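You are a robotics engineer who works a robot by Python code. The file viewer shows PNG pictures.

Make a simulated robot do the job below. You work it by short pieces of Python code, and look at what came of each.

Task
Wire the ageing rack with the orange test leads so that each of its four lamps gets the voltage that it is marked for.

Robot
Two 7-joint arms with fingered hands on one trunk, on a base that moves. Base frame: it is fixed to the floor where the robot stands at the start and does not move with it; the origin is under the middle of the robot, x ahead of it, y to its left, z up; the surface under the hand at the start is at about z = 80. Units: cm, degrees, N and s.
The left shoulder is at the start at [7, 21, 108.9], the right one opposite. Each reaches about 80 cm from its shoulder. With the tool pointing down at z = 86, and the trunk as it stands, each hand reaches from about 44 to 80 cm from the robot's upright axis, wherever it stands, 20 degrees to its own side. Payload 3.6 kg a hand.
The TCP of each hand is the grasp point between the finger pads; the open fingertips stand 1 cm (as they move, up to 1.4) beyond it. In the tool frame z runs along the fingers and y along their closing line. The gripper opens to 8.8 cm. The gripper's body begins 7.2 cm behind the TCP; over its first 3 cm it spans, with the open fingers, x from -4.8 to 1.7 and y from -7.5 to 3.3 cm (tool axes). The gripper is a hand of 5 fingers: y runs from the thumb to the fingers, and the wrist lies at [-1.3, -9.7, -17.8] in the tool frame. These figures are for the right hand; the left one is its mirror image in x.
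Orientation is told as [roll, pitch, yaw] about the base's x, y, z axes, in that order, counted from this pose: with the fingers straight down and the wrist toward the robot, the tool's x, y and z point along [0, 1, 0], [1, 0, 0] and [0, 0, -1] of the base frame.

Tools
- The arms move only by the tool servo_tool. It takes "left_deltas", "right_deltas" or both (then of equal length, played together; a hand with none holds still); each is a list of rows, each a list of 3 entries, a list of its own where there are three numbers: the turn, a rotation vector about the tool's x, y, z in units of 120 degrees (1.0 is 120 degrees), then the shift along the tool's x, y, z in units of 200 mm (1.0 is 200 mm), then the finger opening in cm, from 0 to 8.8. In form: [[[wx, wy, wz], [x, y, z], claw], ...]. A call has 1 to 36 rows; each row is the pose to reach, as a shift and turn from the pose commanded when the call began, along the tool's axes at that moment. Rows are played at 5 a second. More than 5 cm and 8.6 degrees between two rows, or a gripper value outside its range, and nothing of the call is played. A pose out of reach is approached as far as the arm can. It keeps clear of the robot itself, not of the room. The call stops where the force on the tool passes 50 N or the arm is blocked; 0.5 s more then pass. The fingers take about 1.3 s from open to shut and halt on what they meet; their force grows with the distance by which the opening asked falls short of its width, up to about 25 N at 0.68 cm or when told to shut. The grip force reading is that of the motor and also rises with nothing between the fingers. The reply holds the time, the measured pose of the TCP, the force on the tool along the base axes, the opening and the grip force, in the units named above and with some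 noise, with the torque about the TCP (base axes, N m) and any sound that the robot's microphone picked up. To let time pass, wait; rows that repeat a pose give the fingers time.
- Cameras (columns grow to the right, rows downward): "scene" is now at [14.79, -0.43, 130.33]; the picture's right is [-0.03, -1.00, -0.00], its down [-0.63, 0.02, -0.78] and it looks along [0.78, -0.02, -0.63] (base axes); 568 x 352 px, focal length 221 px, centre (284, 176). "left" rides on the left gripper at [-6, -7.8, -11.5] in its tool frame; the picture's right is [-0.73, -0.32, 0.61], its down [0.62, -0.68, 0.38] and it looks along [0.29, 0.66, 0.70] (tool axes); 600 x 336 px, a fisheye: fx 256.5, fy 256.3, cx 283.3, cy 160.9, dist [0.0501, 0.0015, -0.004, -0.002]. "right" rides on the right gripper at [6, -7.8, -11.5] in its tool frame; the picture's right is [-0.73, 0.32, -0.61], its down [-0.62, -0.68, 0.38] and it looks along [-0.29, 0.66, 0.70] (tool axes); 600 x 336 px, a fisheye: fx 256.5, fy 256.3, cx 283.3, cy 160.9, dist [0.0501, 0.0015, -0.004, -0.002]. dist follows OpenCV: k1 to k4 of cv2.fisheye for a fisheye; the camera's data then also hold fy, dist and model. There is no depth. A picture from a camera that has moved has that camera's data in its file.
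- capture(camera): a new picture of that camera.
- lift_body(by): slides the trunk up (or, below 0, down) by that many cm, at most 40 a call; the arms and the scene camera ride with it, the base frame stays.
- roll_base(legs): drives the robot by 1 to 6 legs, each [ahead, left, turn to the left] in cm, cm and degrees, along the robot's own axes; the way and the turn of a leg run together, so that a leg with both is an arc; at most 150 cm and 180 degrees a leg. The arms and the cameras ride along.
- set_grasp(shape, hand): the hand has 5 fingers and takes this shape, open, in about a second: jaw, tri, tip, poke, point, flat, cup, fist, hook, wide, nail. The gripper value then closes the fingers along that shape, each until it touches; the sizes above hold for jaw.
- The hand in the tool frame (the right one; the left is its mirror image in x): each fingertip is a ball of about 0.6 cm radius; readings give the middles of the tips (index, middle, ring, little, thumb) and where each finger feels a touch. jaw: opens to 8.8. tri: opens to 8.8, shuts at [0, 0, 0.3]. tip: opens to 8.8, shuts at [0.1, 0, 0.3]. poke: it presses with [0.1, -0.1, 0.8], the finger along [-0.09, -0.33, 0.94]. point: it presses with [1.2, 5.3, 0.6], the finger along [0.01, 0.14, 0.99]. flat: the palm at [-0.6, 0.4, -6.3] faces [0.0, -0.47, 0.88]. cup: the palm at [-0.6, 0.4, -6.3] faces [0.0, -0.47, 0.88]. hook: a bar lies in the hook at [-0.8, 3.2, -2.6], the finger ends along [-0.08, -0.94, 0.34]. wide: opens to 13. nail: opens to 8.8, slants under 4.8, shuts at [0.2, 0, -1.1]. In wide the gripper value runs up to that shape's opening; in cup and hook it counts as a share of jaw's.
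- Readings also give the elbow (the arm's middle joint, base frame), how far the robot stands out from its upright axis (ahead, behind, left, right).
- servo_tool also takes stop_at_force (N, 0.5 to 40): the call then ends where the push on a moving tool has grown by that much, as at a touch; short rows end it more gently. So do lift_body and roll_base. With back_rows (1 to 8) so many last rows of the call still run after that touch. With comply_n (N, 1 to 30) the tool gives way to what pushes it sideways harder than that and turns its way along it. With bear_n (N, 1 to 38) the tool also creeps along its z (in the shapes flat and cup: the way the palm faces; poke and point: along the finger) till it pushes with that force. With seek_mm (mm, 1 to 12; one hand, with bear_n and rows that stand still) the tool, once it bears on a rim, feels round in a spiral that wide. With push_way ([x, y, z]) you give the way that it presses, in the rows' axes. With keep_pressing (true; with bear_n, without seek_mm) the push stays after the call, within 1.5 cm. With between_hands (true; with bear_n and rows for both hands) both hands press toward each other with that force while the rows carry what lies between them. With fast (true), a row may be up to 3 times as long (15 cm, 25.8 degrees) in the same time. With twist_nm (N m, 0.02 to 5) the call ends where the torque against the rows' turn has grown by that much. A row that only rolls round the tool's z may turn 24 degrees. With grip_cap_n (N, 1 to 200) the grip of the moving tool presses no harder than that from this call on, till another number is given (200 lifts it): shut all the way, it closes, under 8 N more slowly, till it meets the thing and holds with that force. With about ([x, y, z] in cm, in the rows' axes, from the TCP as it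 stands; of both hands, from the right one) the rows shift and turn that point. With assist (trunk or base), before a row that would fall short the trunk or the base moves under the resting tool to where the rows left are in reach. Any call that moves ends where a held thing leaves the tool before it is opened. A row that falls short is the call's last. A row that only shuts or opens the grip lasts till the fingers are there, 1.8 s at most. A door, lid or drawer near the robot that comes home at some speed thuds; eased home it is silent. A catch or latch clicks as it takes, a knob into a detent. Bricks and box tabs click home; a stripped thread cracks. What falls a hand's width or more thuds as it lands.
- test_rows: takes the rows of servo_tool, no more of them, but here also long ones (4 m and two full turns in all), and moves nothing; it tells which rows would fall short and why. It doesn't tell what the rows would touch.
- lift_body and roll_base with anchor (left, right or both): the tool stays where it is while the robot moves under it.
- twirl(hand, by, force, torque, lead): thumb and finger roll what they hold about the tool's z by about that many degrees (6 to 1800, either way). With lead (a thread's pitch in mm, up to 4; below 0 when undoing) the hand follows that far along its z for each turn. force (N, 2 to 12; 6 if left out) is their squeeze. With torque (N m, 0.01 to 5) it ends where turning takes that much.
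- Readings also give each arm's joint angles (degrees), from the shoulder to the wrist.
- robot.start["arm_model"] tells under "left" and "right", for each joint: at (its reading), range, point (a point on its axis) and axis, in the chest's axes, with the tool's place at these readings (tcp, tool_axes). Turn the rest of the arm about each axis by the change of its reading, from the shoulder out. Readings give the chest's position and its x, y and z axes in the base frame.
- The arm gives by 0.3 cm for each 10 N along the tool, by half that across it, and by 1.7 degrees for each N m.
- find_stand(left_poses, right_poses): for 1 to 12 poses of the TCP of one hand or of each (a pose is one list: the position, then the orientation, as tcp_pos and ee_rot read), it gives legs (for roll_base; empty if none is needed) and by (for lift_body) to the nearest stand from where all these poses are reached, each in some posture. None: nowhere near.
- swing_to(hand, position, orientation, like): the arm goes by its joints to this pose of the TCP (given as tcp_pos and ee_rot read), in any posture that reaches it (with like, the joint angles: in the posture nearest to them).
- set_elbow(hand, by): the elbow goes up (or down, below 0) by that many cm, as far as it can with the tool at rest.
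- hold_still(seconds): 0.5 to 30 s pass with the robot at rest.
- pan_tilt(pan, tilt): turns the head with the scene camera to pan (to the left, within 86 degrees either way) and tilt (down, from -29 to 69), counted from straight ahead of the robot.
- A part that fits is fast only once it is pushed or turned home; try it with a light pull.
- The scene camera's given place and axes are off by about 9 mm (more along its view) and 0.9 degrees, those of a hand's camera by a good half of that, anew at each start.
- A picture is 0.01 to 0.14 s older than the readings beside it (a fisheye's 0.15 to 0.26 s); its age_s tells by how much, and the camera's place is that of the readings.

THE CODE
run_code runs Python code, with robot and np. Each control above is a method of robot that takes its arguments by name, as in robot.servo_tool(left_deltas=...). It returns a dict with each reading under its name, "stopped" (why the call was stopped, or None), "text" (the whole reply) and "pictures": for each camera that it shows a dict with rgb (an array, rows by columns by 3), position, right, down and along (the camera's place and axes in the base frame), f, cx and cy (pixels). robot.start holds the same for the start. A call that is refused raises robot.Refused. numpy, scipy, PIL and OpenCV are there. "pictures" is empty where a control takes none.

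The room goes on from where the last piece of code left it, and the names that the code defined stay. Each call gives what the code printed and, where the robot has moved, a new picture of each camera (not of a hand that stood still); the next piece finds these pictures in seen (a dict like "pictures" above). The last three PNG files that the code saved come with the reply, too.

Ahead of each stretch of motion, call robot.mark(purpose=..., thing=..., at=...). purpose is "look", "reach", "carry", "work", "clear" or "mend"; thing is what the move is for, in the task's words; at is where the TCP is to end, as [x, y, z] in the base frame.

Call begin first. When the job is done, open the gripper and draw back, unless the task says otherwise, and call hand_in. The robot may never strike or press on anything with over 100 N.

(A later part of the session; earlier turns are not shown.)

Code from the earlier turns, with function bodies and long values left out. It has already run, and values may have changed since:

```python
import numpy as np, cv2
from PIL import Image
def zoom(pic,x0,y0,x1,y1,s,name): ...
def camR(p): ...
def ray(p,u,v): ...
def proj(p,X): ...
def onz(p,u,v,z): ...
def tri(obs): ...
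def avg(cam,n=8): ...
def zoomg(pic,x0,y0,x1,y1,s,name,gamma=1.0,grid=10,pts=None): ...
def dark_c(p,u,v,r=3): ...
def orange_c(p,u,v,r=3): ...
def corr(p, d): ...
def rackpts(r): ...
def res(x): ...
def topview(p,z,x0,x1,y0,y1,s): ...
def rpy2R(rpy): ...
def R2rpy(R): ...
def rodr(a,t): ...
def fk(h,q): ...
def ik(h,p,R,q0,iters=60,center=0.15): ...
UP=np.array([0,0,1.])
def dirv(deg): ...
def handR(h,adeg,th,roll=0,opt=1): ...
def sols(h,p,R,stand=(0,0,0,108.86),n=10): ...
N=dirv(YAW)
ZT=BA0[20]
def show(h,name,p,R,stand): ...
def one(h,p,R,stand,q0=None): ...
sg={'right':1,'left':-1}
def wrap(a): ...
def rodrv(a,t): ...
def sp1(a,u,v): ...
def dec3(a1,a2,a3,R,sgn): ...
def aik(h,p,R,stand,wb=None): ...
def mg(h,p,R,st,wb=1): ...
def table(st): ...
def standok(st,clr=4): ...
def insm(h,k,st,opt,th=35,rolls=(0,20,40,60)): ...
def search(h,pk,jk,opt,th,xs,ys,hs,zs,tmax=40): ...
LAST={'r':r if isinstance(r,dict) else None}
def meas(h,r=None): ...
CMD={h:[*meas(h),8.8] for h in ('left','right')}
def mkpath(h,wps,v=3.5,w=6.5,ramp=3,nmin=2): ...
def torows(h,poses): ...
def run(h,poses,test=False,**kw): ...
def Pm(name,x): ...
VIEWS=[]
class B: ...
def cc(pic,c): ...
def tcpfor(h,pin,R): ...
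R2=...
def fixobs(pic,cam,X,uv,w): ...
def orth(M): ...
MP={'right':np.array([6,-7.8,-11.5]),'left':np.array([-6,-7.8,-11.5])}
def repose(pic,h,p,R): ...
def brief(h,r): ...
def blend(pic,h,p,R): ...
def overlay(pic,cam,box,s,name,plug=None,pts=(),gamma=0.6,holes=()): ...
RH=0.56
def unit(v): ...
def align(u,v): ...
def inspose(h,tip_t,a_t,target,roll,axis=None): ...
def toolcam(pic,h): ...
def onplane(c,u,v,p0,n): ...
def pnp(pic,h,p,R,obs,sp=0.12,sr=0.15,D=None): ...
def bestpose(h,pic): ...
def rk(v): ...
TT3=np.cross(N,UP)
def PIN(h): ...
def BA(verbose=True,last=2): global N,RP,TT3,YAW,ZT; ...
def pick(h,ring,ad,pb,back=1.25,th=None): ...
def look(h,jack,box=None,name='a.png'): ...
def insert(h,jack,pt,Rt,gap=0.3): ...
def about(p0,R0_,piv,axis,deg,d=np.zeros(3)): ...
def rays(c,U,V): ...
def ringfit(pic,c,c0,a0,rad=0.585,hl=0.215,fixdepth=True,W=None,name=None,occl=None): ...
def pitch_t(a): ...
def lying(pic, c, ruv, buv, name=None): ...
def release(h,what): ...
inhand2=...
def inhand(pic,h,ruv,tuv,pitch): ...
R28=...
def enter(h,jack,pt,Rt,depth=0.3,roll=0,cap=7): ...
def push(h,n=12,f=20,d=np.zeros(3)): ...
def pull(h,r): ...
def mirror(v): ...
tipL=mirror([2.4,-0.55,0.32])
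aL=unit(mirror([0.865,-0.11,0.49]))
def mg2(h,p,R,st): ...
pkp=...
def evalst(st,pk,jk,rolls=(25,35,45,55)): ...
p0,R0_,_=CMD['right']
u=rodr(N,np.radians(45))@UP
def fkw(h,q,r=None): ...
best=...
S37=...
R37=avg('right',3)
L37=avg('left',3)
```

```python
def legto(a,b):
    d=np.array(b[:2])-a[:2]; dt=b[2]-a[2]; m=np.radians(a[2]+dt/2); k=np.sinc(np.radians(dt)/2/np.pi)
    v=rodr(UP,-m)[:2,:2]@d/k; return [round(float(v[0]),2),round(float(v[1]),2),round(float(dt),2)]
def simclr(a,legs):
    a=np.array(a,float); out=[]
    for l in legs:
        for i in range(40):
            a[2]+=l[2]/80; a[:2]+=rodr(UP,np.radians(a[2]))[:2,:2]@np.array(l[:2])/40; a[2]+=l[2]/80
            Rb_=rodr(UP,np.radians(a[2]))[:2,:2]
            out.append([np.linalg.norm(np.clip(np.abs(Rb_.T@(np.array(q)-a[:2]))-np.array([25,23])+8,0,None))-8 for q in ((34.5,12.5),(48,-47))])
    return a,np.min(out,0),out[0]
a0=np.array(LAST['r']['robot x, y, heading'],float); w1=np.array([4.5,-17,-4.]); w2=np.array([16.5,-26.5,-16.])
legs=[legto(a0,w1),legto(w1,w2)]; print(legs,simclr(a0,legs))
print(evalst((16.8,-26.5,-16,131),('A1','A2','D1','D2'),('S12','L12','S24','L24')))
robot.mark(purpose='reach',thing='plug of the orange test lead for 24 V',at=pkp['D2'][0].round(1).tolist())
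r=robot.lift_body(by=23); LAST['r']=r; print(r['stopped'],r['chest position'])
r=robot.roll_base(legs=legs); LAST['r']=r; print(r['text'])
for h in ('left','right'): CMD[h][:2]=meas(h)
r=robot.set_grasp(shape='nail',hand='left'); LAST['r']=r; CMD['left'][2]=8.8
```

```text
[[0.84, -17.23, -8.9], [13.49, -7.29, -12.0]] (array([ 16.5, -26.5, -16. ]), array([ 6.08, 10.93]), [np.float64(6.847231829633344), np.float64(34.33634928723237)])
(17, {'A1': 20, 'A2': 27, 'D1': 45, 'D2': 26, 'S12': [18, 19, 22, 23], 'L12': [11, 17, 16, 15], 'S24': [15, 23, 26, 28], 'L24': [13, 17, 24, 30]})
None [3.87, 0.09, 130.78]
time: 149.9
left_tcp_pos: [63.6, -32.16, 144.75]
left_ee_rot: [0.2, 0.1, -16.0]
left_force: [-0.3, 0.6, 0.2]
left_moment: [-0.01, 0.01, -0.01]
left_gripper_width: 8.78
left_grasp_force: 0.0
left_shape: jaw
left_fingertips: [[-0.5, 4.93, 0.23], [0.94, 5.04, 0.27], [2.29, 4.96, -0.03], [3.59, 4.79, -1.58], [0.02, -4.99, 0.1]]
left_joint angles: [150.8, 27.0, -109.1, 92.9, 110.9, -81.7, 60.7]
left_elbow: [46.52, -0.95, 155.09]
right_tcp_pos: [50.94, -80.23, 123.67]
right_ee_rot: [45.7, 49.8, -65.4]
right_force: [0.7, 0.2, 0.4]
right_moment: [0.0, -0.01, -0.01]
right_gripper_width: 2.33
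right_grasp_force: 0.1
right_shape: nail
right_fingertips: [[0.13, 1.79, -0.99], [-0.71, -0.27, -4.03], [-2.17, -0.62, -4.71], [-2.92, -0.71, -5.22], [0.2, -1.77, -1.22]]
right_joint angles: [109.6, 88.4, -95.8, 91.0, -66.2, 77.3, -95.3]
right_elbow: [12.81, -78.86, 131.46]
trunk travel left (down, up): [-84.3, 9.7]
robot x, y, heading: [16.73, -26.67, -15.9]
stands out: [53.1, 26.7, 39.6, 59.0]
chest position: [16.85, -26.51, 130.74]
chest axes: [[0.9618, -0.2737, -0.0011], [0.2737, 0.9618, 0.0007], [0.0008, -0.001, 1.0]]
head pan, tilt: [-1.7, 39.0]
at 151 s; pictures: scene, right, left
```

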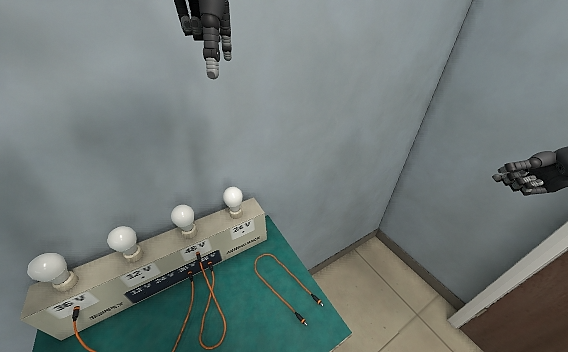

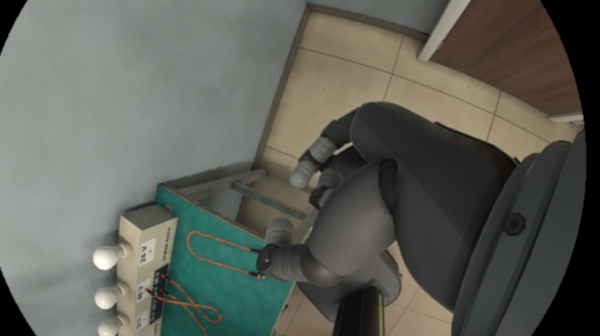

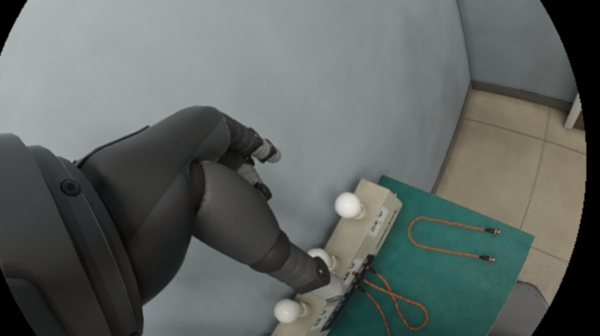

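```python
S38=avg('scene',4); L38=avg('left',4); L38r=repose(L38,'left',*bestpose('left',L38))
for nm,pic,cid in (('S',S38,'S'),('L',L38r,'L')):
    c=cc(pic,cid); ob={}
    for k in ('D1','D2'):
        u=proj(c,B.D[k]); o=orange_c(pic,*u,2); ob[k]=(*o,0.6); print(nm,k,u,np.round(o,1),onz(c,*o,ZT+RH))
    for k in (('L24','L12') if cid=='S' else ()):
        u=proj(c,B.D[k]); o=dark_c(pic,*u,2); ob[k]=(*o,0.35); print(nm,k,u,np.round(o,1))
TH=32; h='left'
Rg=handR(h,-153,TH); g=B.D['D2']-1.25*dirv(-153); ph=tcpfor(h,g+[0,0,3.0],Rg)
pa=mkpath(h,[(np.array([58,-43,108.]),handR(h,-140-0,22),3.5),(ph+[0.2,0.2,5],Rg,2.4),(ph,Rg,2.4)],v=4.2,w=6.5)
print(R2rpy(Rg),R2rpy(handR(h,-140,22)),CMD[h][0],R2rpy(CMD[h][1]))
t=run(h,pa,test=True)
```

```text
S D1 [301.74 319.58] [302.4 320.3] [ 51.26 -42.65  80.61]
S D2 [317.98 300.46] [318.5 301.2] [ 54.5  -49.06  80.61]
S L24 [242.55 230.92] [242.7 231.4]
S L12 [143.09 276.03] [142.6 276.9]
L D1 [489.02 258.74] [489.8 258.5] [ 51.36 -42.71  80.61]
L D2 [494.27 231.09] [495.2 230.9] [ 54.55 -49.16  80.61]
[-32.   0. -63.] [-22.   0. -50.] [ 63.6  -32.16 144.75] [  0.2   0.1 -16. ]
18 rows: every row is in reach
left fingertips at the last pose, as now bent (base frame): [[57.7, -53.2, 82.5], [57.8, -47.4, 85.4], [59.0, -46.5, 85.2], [59.6, -45.9, 84.9], [53.3, -44.5, 82.5]]
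at 151 s; pictures: scene
```

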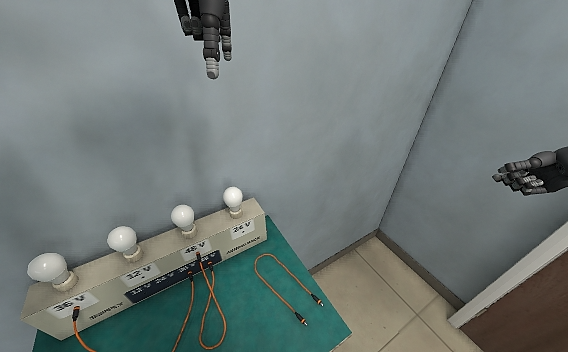

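```python
r=run(h,pa+pa[-1:])
L39=avg('left',3); pb,Rb=bestpose('left',L39); c=cc(repose(L39,'left',pb,Rb),'L')
ft=np.array(r['left_fingertips'])
overlay(L39,c,(230,140,370,280),8,'a.png',(B.D['D2'],dirv(-153)),pts=[proj(c,pb+Rb@mirror(f)) for f in ([0.17,1.8,-1.05],[0.16,-1.82,-1.19])])
tcR=toolcam(R28,'right'); zoomg(R28,230,140,370,280,8,'b.png',0.6,10,[proj(tcR,f) for f in ([0.17,1.8,-1.05],[0.16,-1.82,-1.19])])
```

```text
stopped: None | time: 156.0 | tcp_pos: [55.52, -48.84, 82.75] | ee_rot: [-32.1, 0.0, -63.0] | force: [-0.4, -0.7, -0.7] | moment: [0.05, 0.01, 0.02] | gripper_width: 2.43 | grasp_force: 0.1 | shape: nail | fingertips: [[-0.18, 1.8, -1.07], [0.83, -0.23, -3.96], [2.11, -0.6, -4.6], [3.06, -0.65, -5.15], [-0.06, -1.93, -1.06]] | joint angles: [72.5, 1.8, -137.5, 65.6, 43.1, 11.2, 86.4] | elbow: [56.79, -16.99, 119.67] | left joints allow a turn about the tool's z of: [40.0, -110.0] | chest position: [16.87, -26.81, 130.82]
   err to last row [-0.03 -0.16  0.21] [-0.05  0.09  0.  ]
at 156 s; pictures: scene, left, a.png, b.png
```

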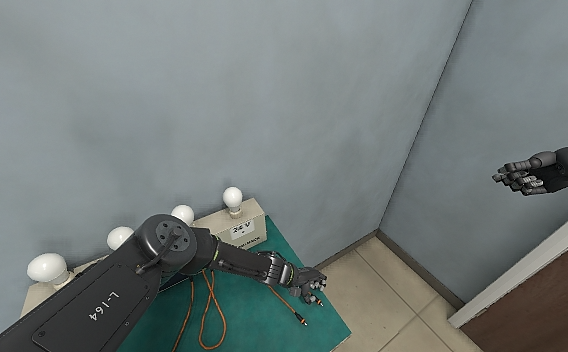

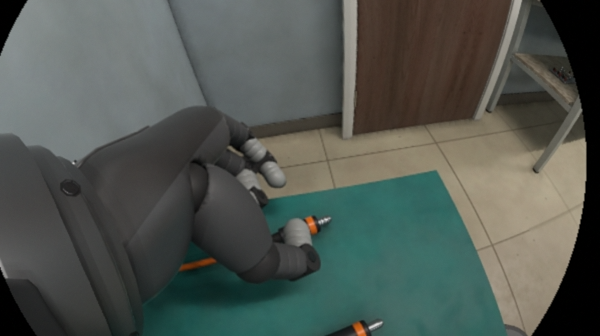

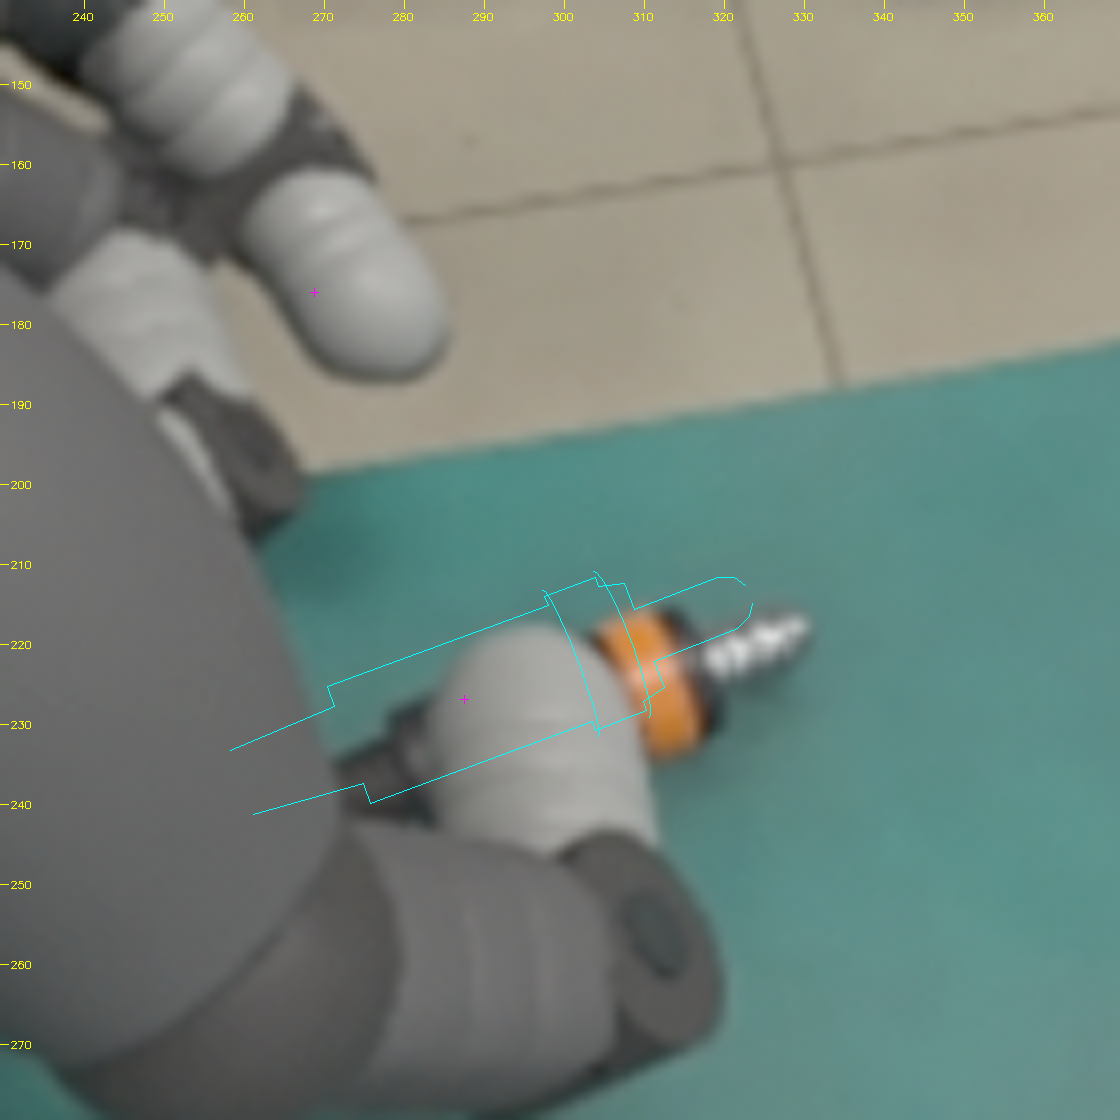

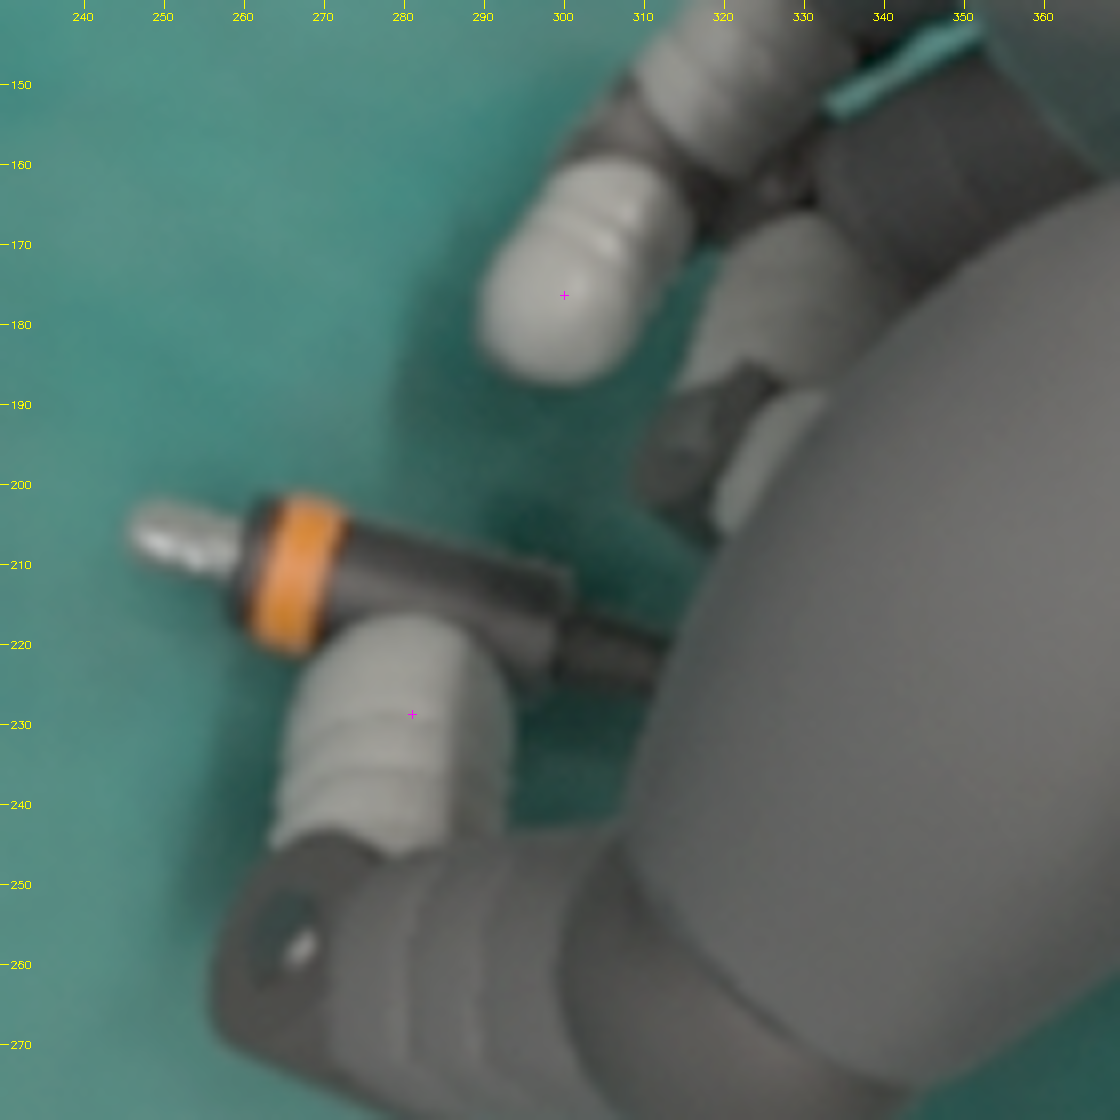

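```python
L39r=repose(L39,'left',pb,Rb)
fixobs(L39r,'L',pb+Rb@mirror([0.17,1.8,-1.05]),(275.1,176.2),0.7); fixobs(L39r,'L',pb+Rb@mirror([0.16,-1.82,-1.19]),(295.4,229.4),0.7)
VIEWS.append(dict(pic=L39r,cam='L',obs={'D2':(311,224.6,.6),'D1':(*orange_c(L39,360,328,6),2.0)}))
VIEWS.append(dict(pic=L38r,cam='L',obs={'D1':(489.8,258.5,.6),'D2':(495.2,230.9,.6)},sp=0.12))
VIEWS.append(dict(pic=S38,cam='S',obs={'D1':(302.4,320.3,.6),'D2':(318.5,301.2,.6),'L24':(242.7,231.4,.35),'L12':(142.6,276.9,.35)},sp=0.12))
BA(last=3)
c=cc(L39r,'L'); print([proj(c,pb+Rb@mirror(f)) for f in ([0.17,1.8,-1.05],[0.16,-1.82,-1.19])])
D2=onz(c,311,224.6,ZT+RH); tip=onz(c,331.3,217.6,ZT+RH); rear=onz(c,272,237.8,ZT+.5); adD=np.degrees(np.arctan2(*(tip-rear)[[1,0]])); print(D2,B.D['D2'],adD,np.linalg.norm(tip-D2))
overlay(L39,c,(230,140,370,280),8,'a.png',(D2,dirv(adD)))
```

```text
cost 32.9 259
S [-0.25  0.74  0.94] [0.35 0.07 0.06] sd [0.22 0.28 0.16] [0.23 0.18 0.14]
R [0.11 0.04 0.41] [-0.57 -0.35  0.28] sd [0.04 0.05 0.07] [0.1  0.1  0.11]
L [-0.5   0.08  0.29] [-0.26  0.02  0.2 ] sd [0.05 0.06 0.14] [0.16 0.15 0.13]
rack [73.98 -9.61 80.05  0.23 61.55 14.8  14.99 10.27  6.39  3.02] 13.27 sd [0.06 0.06 0.04 0.   0.14 0.08 0.03 0.05 0.02 0.06]
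(7, 'L', {'D2': [-0.1, -0.3], 'D1': [1.4, 2.2]}) [-0.   -0.04 -0.02]
(8, 'L', {'D1': [0.1, -0.2], 'D2': [-0.2, 0.2]}) [-0.01  0.01  0.01]
(9, 'S', {'D1': [-0.1, -0.0], 'D2': [-0.2, 0.1], 'L24': [-0.1, 0.0], 'L12': [0.1, -0.0]}) [-0.01 -0.    0.04]
[array([274.96, 177.23]), array([295.21, 228.74])]
[ 54.65 -48.84  80.61] [ 54.66 -48.91  80.61] -155.8015001825824 1.3847991036662013
at 156 s; pictures: a.png
```

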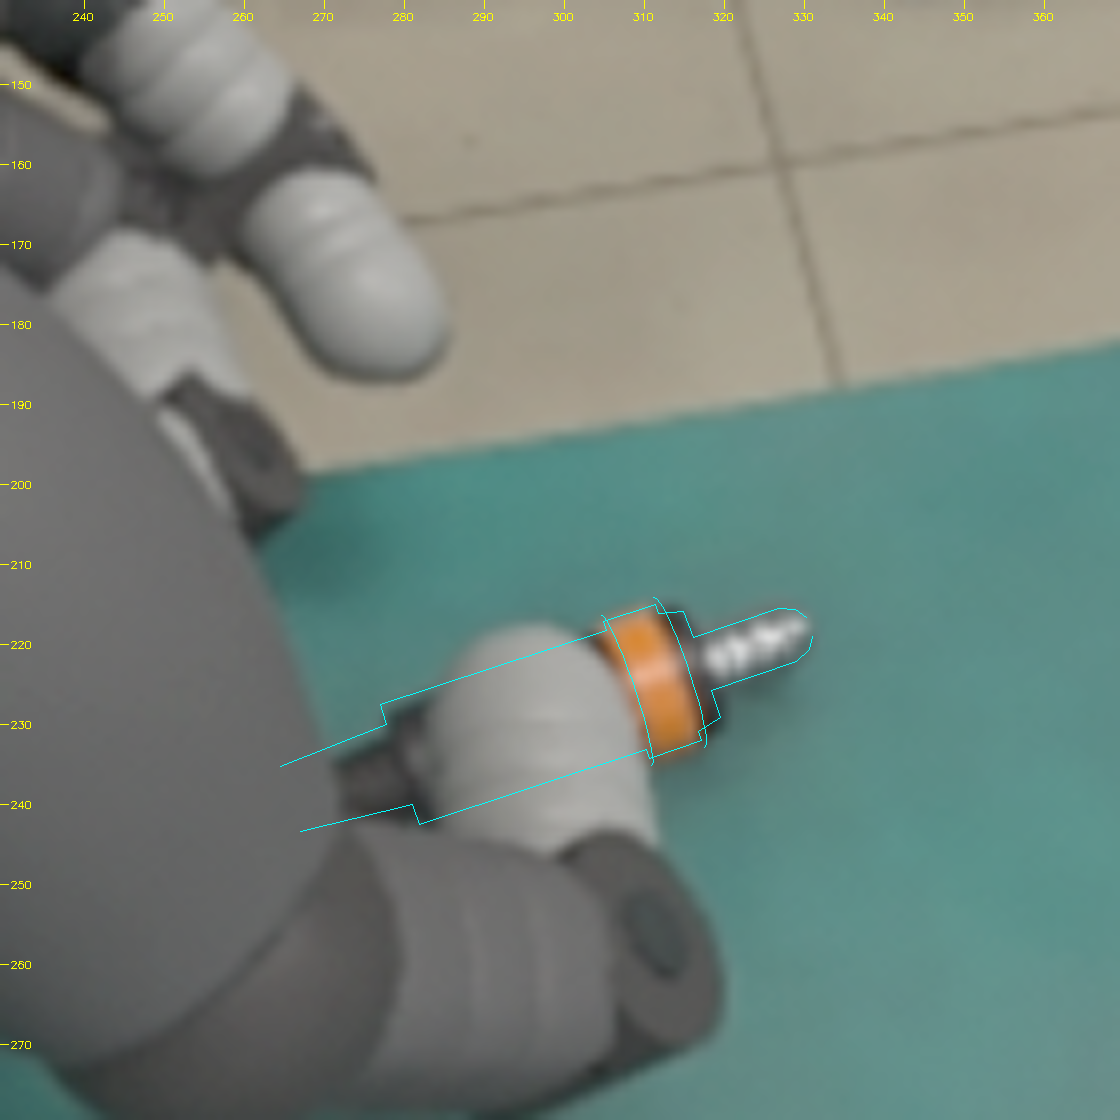

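```python
cp=LAST['r']['chest position']; stc=(cp[0],cp[1],-15.9,cp[2])
def carry_wps(h,pg,ad0,mids,pI,RI,roll):
    w=[(pg+[0,0,1.8],handR(h,ad0,TH),0)]
    for p_,ad,ro in mids: w.append((np.array(p_,float),handR(h,ad,TH,ro*sg[h]),0))
    return w+[(pI-3.0*N+0.8*UP,RI,0),(pI,RI,0)]
def split(h,pa,test=False,**kw):
    # runs a path in as few calls as the 36-row limit allows
    return run(h,pa,test=test,**kw)
Rg=handR(h,adD,TH); pg=tcpfor(h,np.r_[(D2-1.25*dirv(adD))[:2],80.7],Rg)
for ro in (25,35):
    pI,RI=inspose(h,tipL,aL,B.D['S24']-0.7*N,ro)
    print(ro,aik(h,pI+2*N,RI,stc,1),aik(h,pI+2*N,RI,stc,-1))
    mids=[([57,-40,87],-115,0),([58,-27,88],-70,8),([62,-14,86.5],-25,20)]
    sv=CMD[h]; 
    w=carry_wps(h,pg,adD,mids,pI,RI,ro)
    for x in w: 
        s=aik(h,x[0],x[1],stc,None); print('   ',x[0],None if s is None else (round(s[0]),s[1].round(),s[2].round()))
    pa=mkpath(h,w+[(pI+2.2*N,RI,0)],v=3,w=8,ramp=1); t=robot.test_rows(left_deltas=torows(h,pa)); print(len(pa),t['text'].split('\n')[0])
```

```text
25 (np.float64(19.23282396644889), array([  70.8 ,   45.49, -123.34,   88.08,   48.84,  -61.77, -151.05]), array([ 55.34,   5.18, 121.7 ])) (np.float64(19.22587260720303), array([  70.8 ,   45.49, -123.34,   88.08, -131.16,   61.77,   28.95]), array([ 55.34,   5.18, 121.7 ]))
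    [ 55.47 -48.58  81.42] (34, array([ 48.,  11., -91.,  61., 102., -27., -16.]), array([ 52., -12., 110.]))
    [ 57. -40.  87.] (41, array([ 30.,  33., -74., 103.,  13., -40.,  82.]), array([ 47.,   2., 108.]))
    [ 58. -27.  88.] (21, array([-21.,  -2., -11., 121.,  -9., -60.,  58.]), array([ 21.,  -8., 101.]))
    [ 62.  -14.   86.5] (12, array([-18., -11.,   9., 119., -17., -69.,  84.]), array([ 22., -12., 101.]))
    [67.44 -7.98 82.93] (15, array([  73.,   47., -128.,  100.,   45.,  -66., -141.]), array([ 55.,   6., 123.]))
    [70.36 -7.3  82.13] (19, array([  73.,   45., -128.,   92.,   48.,  -62., -146.]), array([ 56.,   5., 122.]))
25 every row is in reach
35 (np.float64(23.5776429723079), array([  70.8 ,   50.54, -123.42,   90.85,   45.44,  -51.31, -148.27]), array([ 54.18,   7.55, 122.3 ])) (np.float64(26.6133279713452), array([  64.93,   52.56, -114.51,   90.85, -136.32,   54.39,   27.83]), array([ 53.03,   8.51, 120.96]))
    [ 55.47 -48.58  81.42] (34, array([ 48.,  11., -91.,  61., 102., -27., -16.]), array([ 52., -12., 110.]))
    [ 57. -40.  87.] (41, array([ 30.,  33., -74., 103.,  13., -40.,  82.]), array([ 47.,   2., 108.]))
    [ 58. -27.  88.] (21, array([-21.,  -2., -11., 121.,  -9., -60.,  58.]), array([ 21.,  -8., 101.]))
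    [ 62.  -14.   86.5] (12, array([-18., -11.,   9., 119., -17., -69.,  84.]), array([ 22., -12., 101.]))
    [67.47 -8.14 82.96] (22, array([  67.,   54., -120.,  102.,   38.,  -59., -142.]), array([ 53.,   9., 122.]))
    [70.39 -7.45 82.16] (26, array([  68.,   52., -120.,   95.,   42.,  -55., -146.]), array([ 53.,   8., 122.]))
25 every row is in reach
at 156 s; pictures: scene
```

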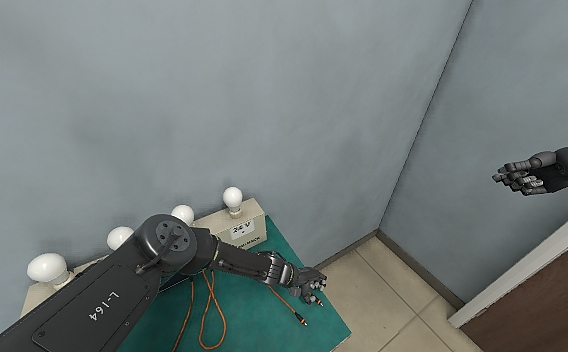

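```python
r=pick('left',D2,adD,pb,back=1.25)
L40=avg('left',2); cen,a,tc=inhand2(L40,'left'); overlay(L40,tc,(240,140,370,260),9,'a.png',(cen,a))
```

```text
stopped: None | time: 157.2 | tcp_pos: [55.64, -48.69, 79.99] | ee_rot: [-32.1, -0.1, -65.6] | force: [0.7, -0.6, -0.3] | moment: [0.0, -0.01, 0.03] | gripper_width: 2.33 | grasp_force: 0.1 | shape: nail | fingertips: [[-0.17, 1.65, -1.12], [0.83, -0.23, -3.96], [2.11, -0.6, -4.6], [3.06, -0.65, -5.15], [-0.05, -1.87, -1.08]] | joint angles: [68.9, -0.7, -139.7, 57.9, 36.0, 16.5, 92.1] | elbow: [55.3, -17.87, 117.52] | left joints allow a turn about the tool's z of: [30.0, -100.0] | chest position: [16.92, -26.63, 130.6]
   err to last row [ 0.17 -0.29 -0.03] [-0.13  0.05  0.2 ]
stopped: None | time: 160.6 | tcp_pos: [55.6, -48.59, 79.61] | ee_rot: [-31.9, -0.1, -65.6] | force: [-0.7, 0.3, 2.5] | mean force: [-0.05, 0.24, 1.08] | moment: [0.05, 0.0, 0.01] | gripper_width: 0.59 | grasp_force: 5.3 | shape: nail | fingertips: [[-0.26, 0.69, -0.95], [0.71, -0.18, -4.68], [2.08, -0.41, -5.3], [3.08, -0.62, -5.8], [-0.26, -1.28, -1.18]] | touch: [[-0.25, 0.45, -0.98], -, -, -, [-0.17, -0.9, -0.95]] | joint angles: [67.9, -1.2, -140.0, 56.2, 35.8, 17.2, 92.2] | elbow: [54.81, -17.98, 117.06] | left joints allow a turn about the tool's z of: [30.0, -100.0] | chest position: [16.88, -26.62, 130.6]
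   err to last row [ 0.13 -0.19 -0.41] [-0.05 -0.13  0.2 ]
tips [array([ 56.14, -49.1 ,  80.56]), array([ 55.44, -47.26,  80.75])]
ring [-1.21 -0.21 -0.27] pitch,yaw (np.float64(29.6), np.float64(-0.8)) {'r': np.float64(0.614), 'hl': np.float64(0.201), 'blur': np.float64(1.26), 'rms': 3.7} [308.71 196.99]
at 161 s; pictures: scene, left, a.png
```

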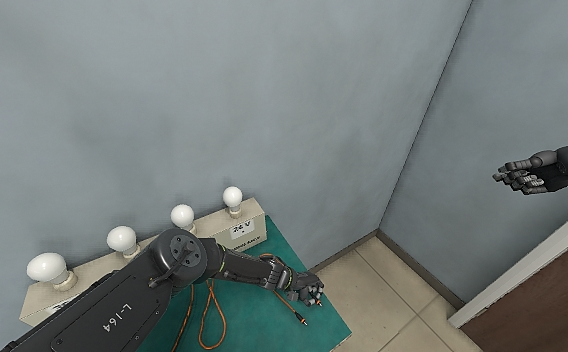

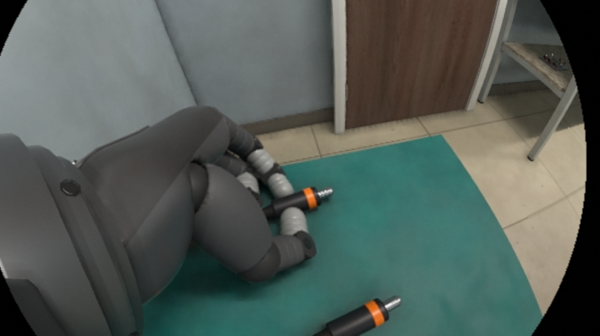

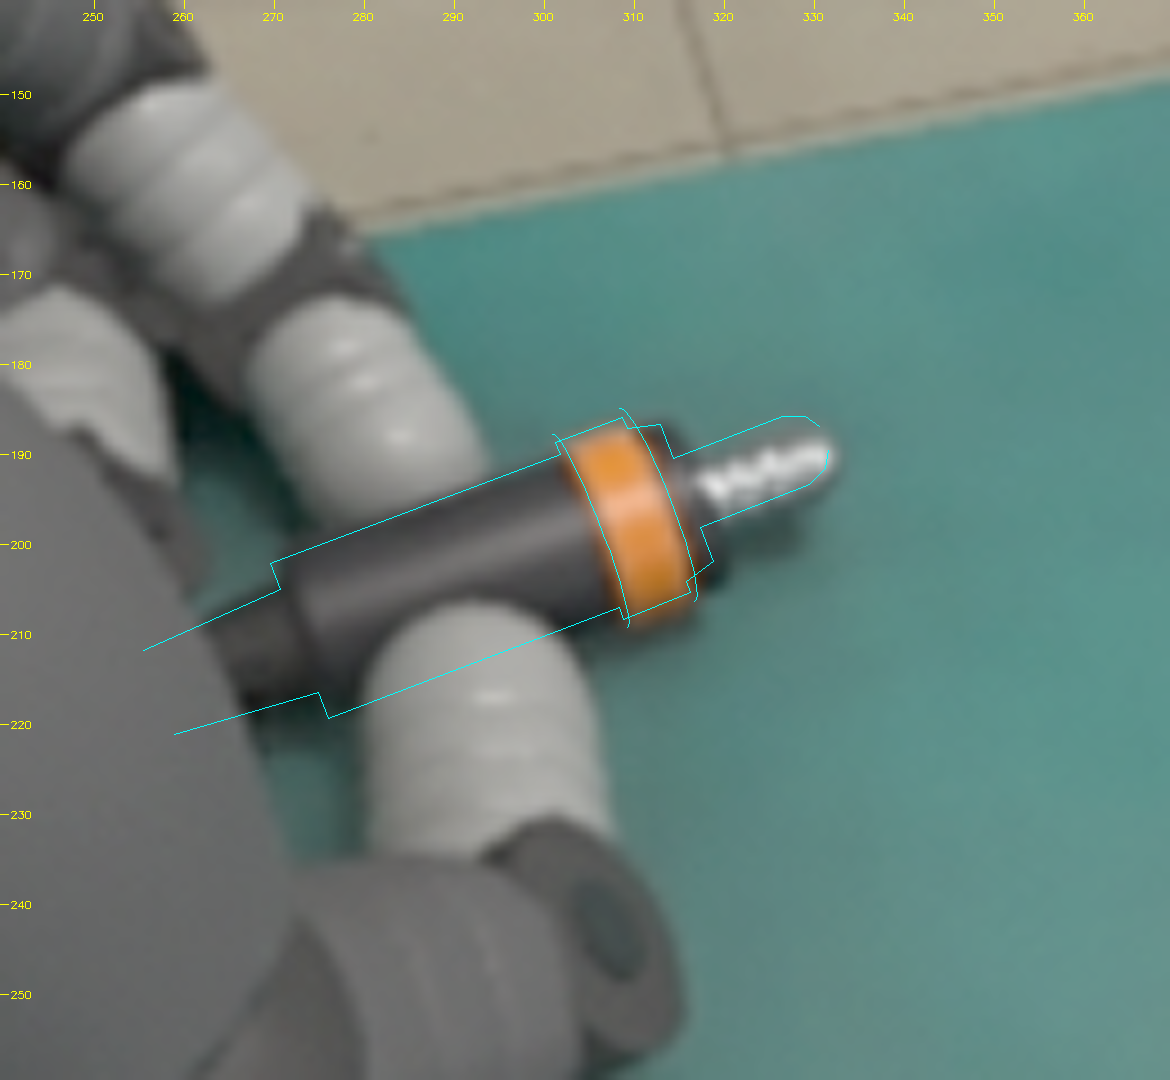

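```python
ring_t,a_t,tip_t=inhand(L40,'left',(309,197.7),(333.5,189.3),30.5)
def carry(h,jack,mids,roll,what,cap=10,v=2.6,w=6.5,extra_yaw=-0.04):
    a_v=unit(a_t+np.array([0,extra_yaw,0])); tip_v=ring_t+1.42*a_v
    pI,RI=inspose(h,tip_v,a_v,B.D[jack]-0.8*N,roll)
    p0,Rg,_=CMD[h]
    w_=[(p0+[0,0,1.8],Rg,0)]+[(np.array(p_,float),handR(h,ad,TH,ro*sg[h]),0) for p_,ad,ro in mids]+[(pI-3.0*N+(1.5 if jack[0]=='S' else 0)*UP,RI,0),(pI,RI,0)]
    pa=mkpath(h,w_,v=v,w=w,ramp=3)
    if len(pa)>35: print('too long',len(pa)); return None
    t=run(h,pa+[(pI+2.3*N,RI,0)],test=True)
    if 'short' in t['text']: return None
    robot.mark(purpose='carry',thing=what,at=pI.round(1).tolist())
    return run(h,pa+pa[-1:],grip_cap_n=cap)
r=carry('left','S24',[([56.5,-41,86.5],-120,0),([57,-27,88],-70,6),([61,-14,87],-22,18)],28,'plug of the orange test lead to the 24 V supply jack',w=7)
if r is not None:
    L41,pb,Rb=look('left','S24'); cen,a,tc=inhand2(L41,'left')
```

```text
ring [-1.22 -0.28 -0.32] tip [-2.46 -0.37  0.41] a [-0.86 -0.06  0.51] (np.float64(30.5), np.float64(-3.3)) len 1.44
31 rows: every row is in reach
left fingertips at the last pose, as now bent (base frame): [[72.0, -6.0, 82.6], [69.3, -6.4, 85.5], [68.0, -7.1, 85.5], [67.0, -7.6, 85.6], [72.4, -7.7, 83.6]]
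stopped: None | time: 167.3 | tcp_pos: [70.28, -7.48, 82.16] | ee_rot: [-27.4, 27.5, 109.5] | force: [-0.7, -0.1, -0.6] | moment: [0.0, 0.02, 0.02] | gripper_width: 0.4 | grasp_force: 5.1 | shape: nail | fingertips: [[-0.32, 0.61, -1.0], [0.7, -0.2, -4.79], [2.07, -0.4, -5.53], [3.1, -0.52, -5.88], [-0.27, -1.22, -1.18]] | touch: [[-0.28, 0.33, -0.83], -, -, -, [-0.24, -0.91, -1.03]] | joint angles: [2.3, -2.9, 12.4, 94.0, -23.0, -80.2, 128.4] | elbow: [32.63, -9.82, 100.17] | left joints allow a turn about the tool's z of: [250.0, 0.0] | chest position: [16.82, -26.66, 130.65]
   err to last row [ 0.03 -0.02 -0.03] [ 0.08  0.18 -0.17]
pred {'L12': [344.1, 31.2], 'S12': [310.8, 86.5], 'S24': [346.4, 185.2], 'S36': [379.7, 293.9]}
tip-hole [-0.77 -0.   -0.05]
ring [-1.33 -0.36 -0.22] pitch,yaw (np.float64(27.9), np.float64(0.4)) {'r': np.float64(0.617), 'hl': np.float64(0.195), 'blur': np.float64(1.18), 'rms': 1.1} [311.89 198.11]
at 167 s; pictures: scene, left, a.png
```

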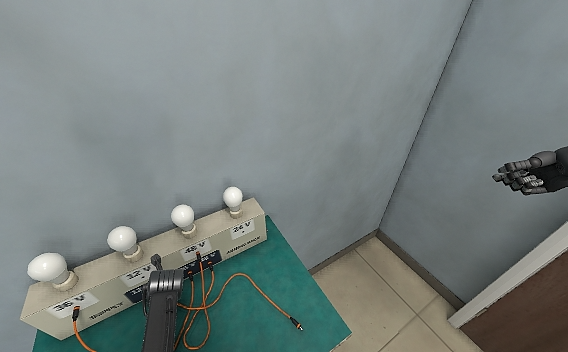

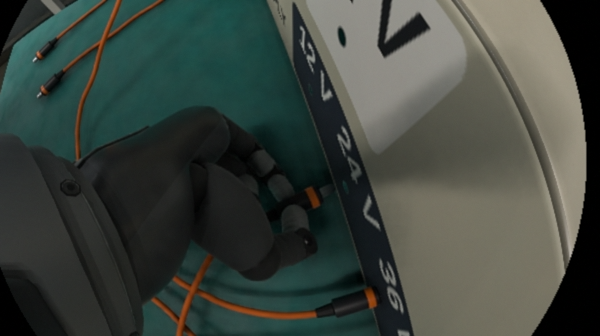

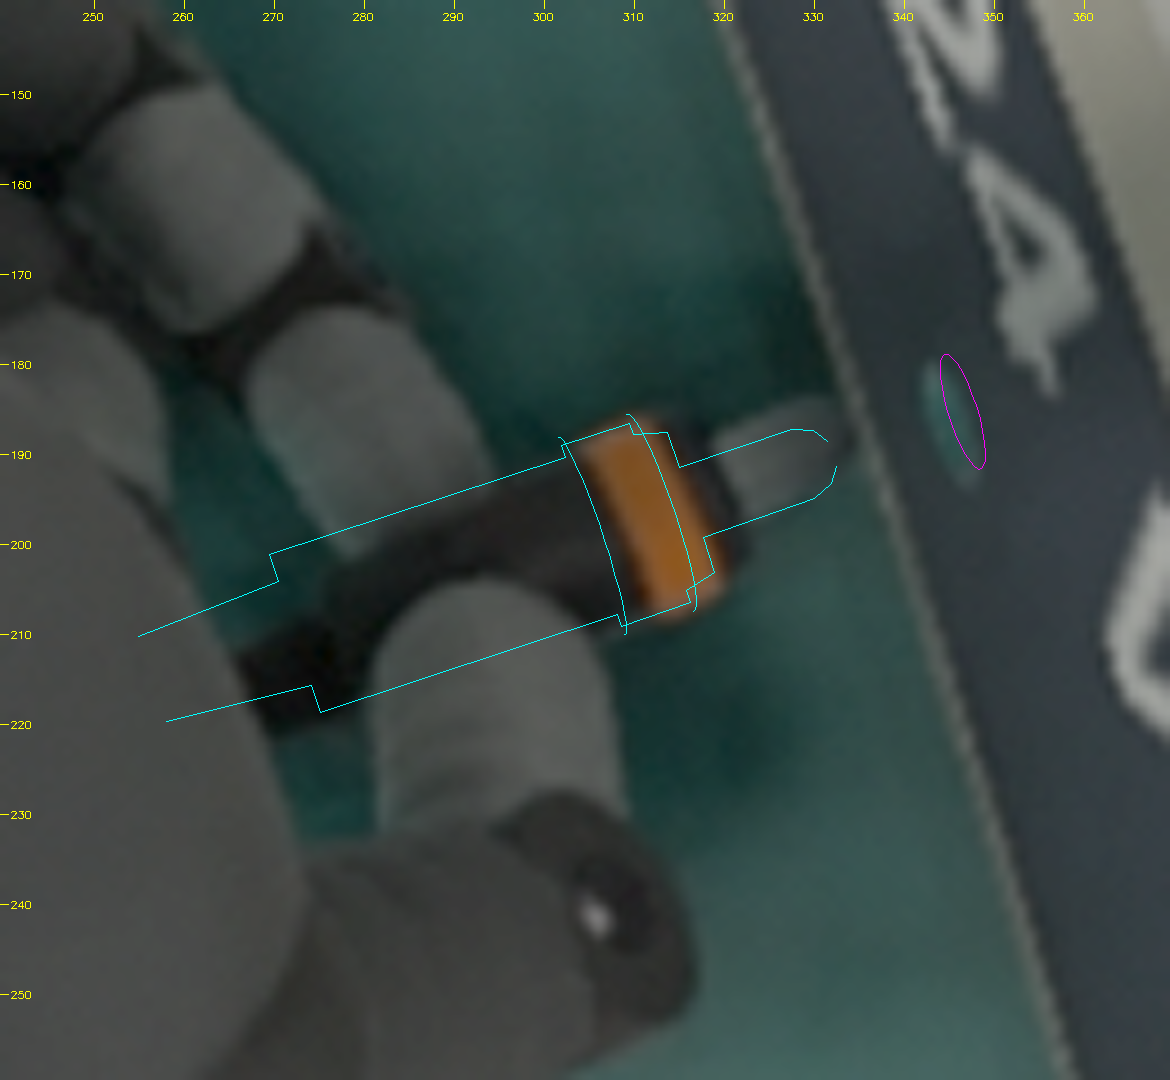

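```python
ring_t,a_t,tip_t=inhand(L41,'left',(312,197),(335,187.3),28.5)
obs={'L12':(*dark_c(L41,342,37,11),0.6),'S24':(345.3,186.8,0.5),'S12':(*dark_c(L41,309.5,89,3),1.0)}; print(obs)
zoomg(L41,290,10,400,120,8,'b.png',0.5,10,[o[:2] for o in obs.values()])
pt,Rt=pnp(L41,'left',pb,Rb,obs)
e=rk(pt+Rt@tip_t-B.D['S24']); print(e,rk(Rt@a_t))
p0,R0_,_=CMD['left']; R1_=align(Rt@a_t,N)@R0_; d=-e[1]*TT3-e[2]*UP+(R0_-R1_)@tip_t
t=run('left',[(p0+d,R1_,0),(p0+d+(2.2-e[0])*N,R1_,0)],test=True)
print('camera',rk(p0+d+(1.3-e[0])*N+R1_@MP['left']-(B.D['S24']*[1,1,0]+[0,0,B.D['TL'][2]])))
```

```text
ring [-1.38 -0.34 -0.28] tip [-2.6  -0.34  0.38] a [-0.88 -0.    0.48] (np.float64(28.5), np.float64(-0.0)) len 1.38
{'L12': (np.float64(341.4221033344612), np.float64(36.39848822436589), 0.6), 'S24': (345.3, 186.8, 0.5), 'S12': (np.float64(305.8646362098138), np.float64(92.07445008460238), 1.0)}
pnp dp [0.07 0.1  0.17] dr [ 0.06 -0.02 -0.14] res [-0.14 -0.03 -1.26  0.96  3.47 -2.84]
[-0.53 -0.15  0.19] [ 1.   -0.1  -0.02]
2 rows: every row is in reach
left fingertips at the last pose, as now bent (base frame): [[72.4, -5.8, 82.4], [69.7, -5.9, 85.3], [68.2, -6.4, 85.3], [67.2, -6.8, 85.3], [72.7, -7.3, 83.4]]
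camera [-1.55  1.04  2.23]
at 167 s; pictures: scene, b.png
```

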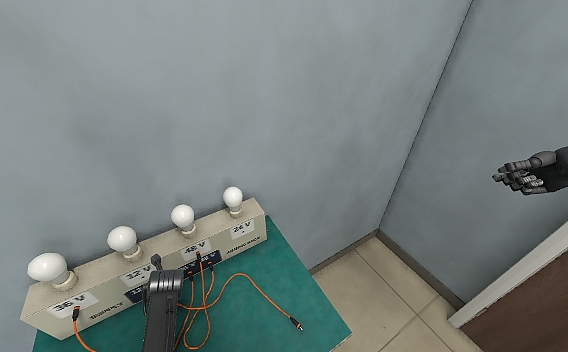

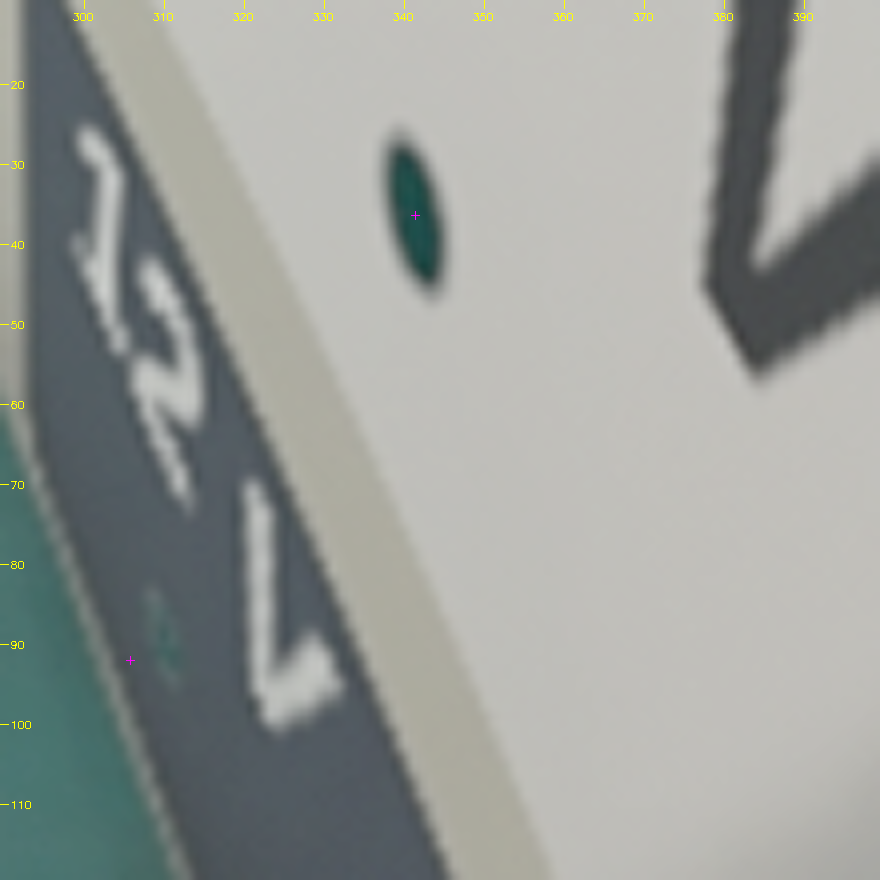

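```python
obs['S12']=(310,89.3,0.5)
VIEWS.append(dict(pic=repose(L41,'left',pb,Rb),cam='L',obs=dict(obs)))
BA(last=1)
ring_t,a_t,tip_t=inhand(L41,'left',(312,197),(335.3,187.2),28.5)
pt,Rt=pnp(L41,'left',pb,Rb,obs,sp=0.09)
F=enter('left','S24',pt,Rt,depth=0.35,cap=10)
L42,pb,Rb=look('left','S24')
```

```text
cost 34.5 271
S [-0.23  0.79  0.91] [0.38 0.07 0.07] sd [0.22 0.28 0.16] [0.23 0.18 0.14]
R [0.11 0.05 0.41] [-0.58 -0.35  0.29] sd [0.04 0.05 0.07] [0.1  0.1  0.11]
L [-0.47  0.04  0.14] [-0.28 -0.08  0.24] sd [0.04 0.05 0.09] [0.15 0.13 0.13]
rack [73.97 -9.62 80.05  0.23 61.59 14.8  15.   10.27  6.39  3.02] 13.27 sd [0.05 0.05 0.04 0.   0.13 0.08 0.03 0.04 0.02 0.05]
(10, 'L', {'L12': [0.3, -0.0], 'S24': [-0.2, 0.1], 'S12': [-0.0, -0.2]}) [ 0.02 -0.05 -0.04]
ring [-1.4  -0.33 -0.26] tip [-2.65 -0.33  0.41] a [-0.88 -0.    0.48] (np.float64(28.5), np.float64(-0.1)) len 1.42
pnp dp [0.02 0.05 0.05] dr [ 0.03  0.04 -0.03] res [ 0.34 -0.02 -0.39  0.16 -0.02 -0.45]
tip-hole [-0.55 -0.14  0.07] axis [ 1.   -0.1  -0.02]
stopped: None | time: 169.5 | tcp_pos: [71.11, -7.21, 81.94] | ee_rot: [-28.4, 27.7, 103.5] | force: [-1.2, 0.1, 0.4] | mean force: [-2.66, -0.59, -0.27] | moment: [-0.06, -0.02, 0.05] | gripper_width: 0.4 | grasp_force: 5.8 | shape: nail | fingertips: [[-0.62, 0.57, -0.97], [0.73, -0.23, -4.83], [2.07, -0.4, -5.53], [3.1, -0.52, -5.88], [-0.22, -1.23, -1.12]] | touch: [[-0.69, 0.26, -0.59], -, -, -, [-0.35, -0.79, -0.66]] | joint angles: [1.2, 1.6, 9.9, 93.5, -17.7, -77.8, 126.5] | elbow: [33.19, -7.78, 100.16] | left joints allow a turn about the tool's z of: [100.0, -10.0] | chest position: [16.79, -26.63, 130.64]
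   err to last row [ 0.02 -0.05 -0.15] [-0.05  0.18 -0.12]
force [-2.72 -0.04 -0.27]
pred {'L12': [310.1, 34.8], 'S12': [287.2, 90.7], 'S24': [330.9, 187.3], 'S36': [374.5, 292.6]}
tip-hole [ 0.27  0.08 -0.13]
at 170 s; pictures: scene, left, a.png
```

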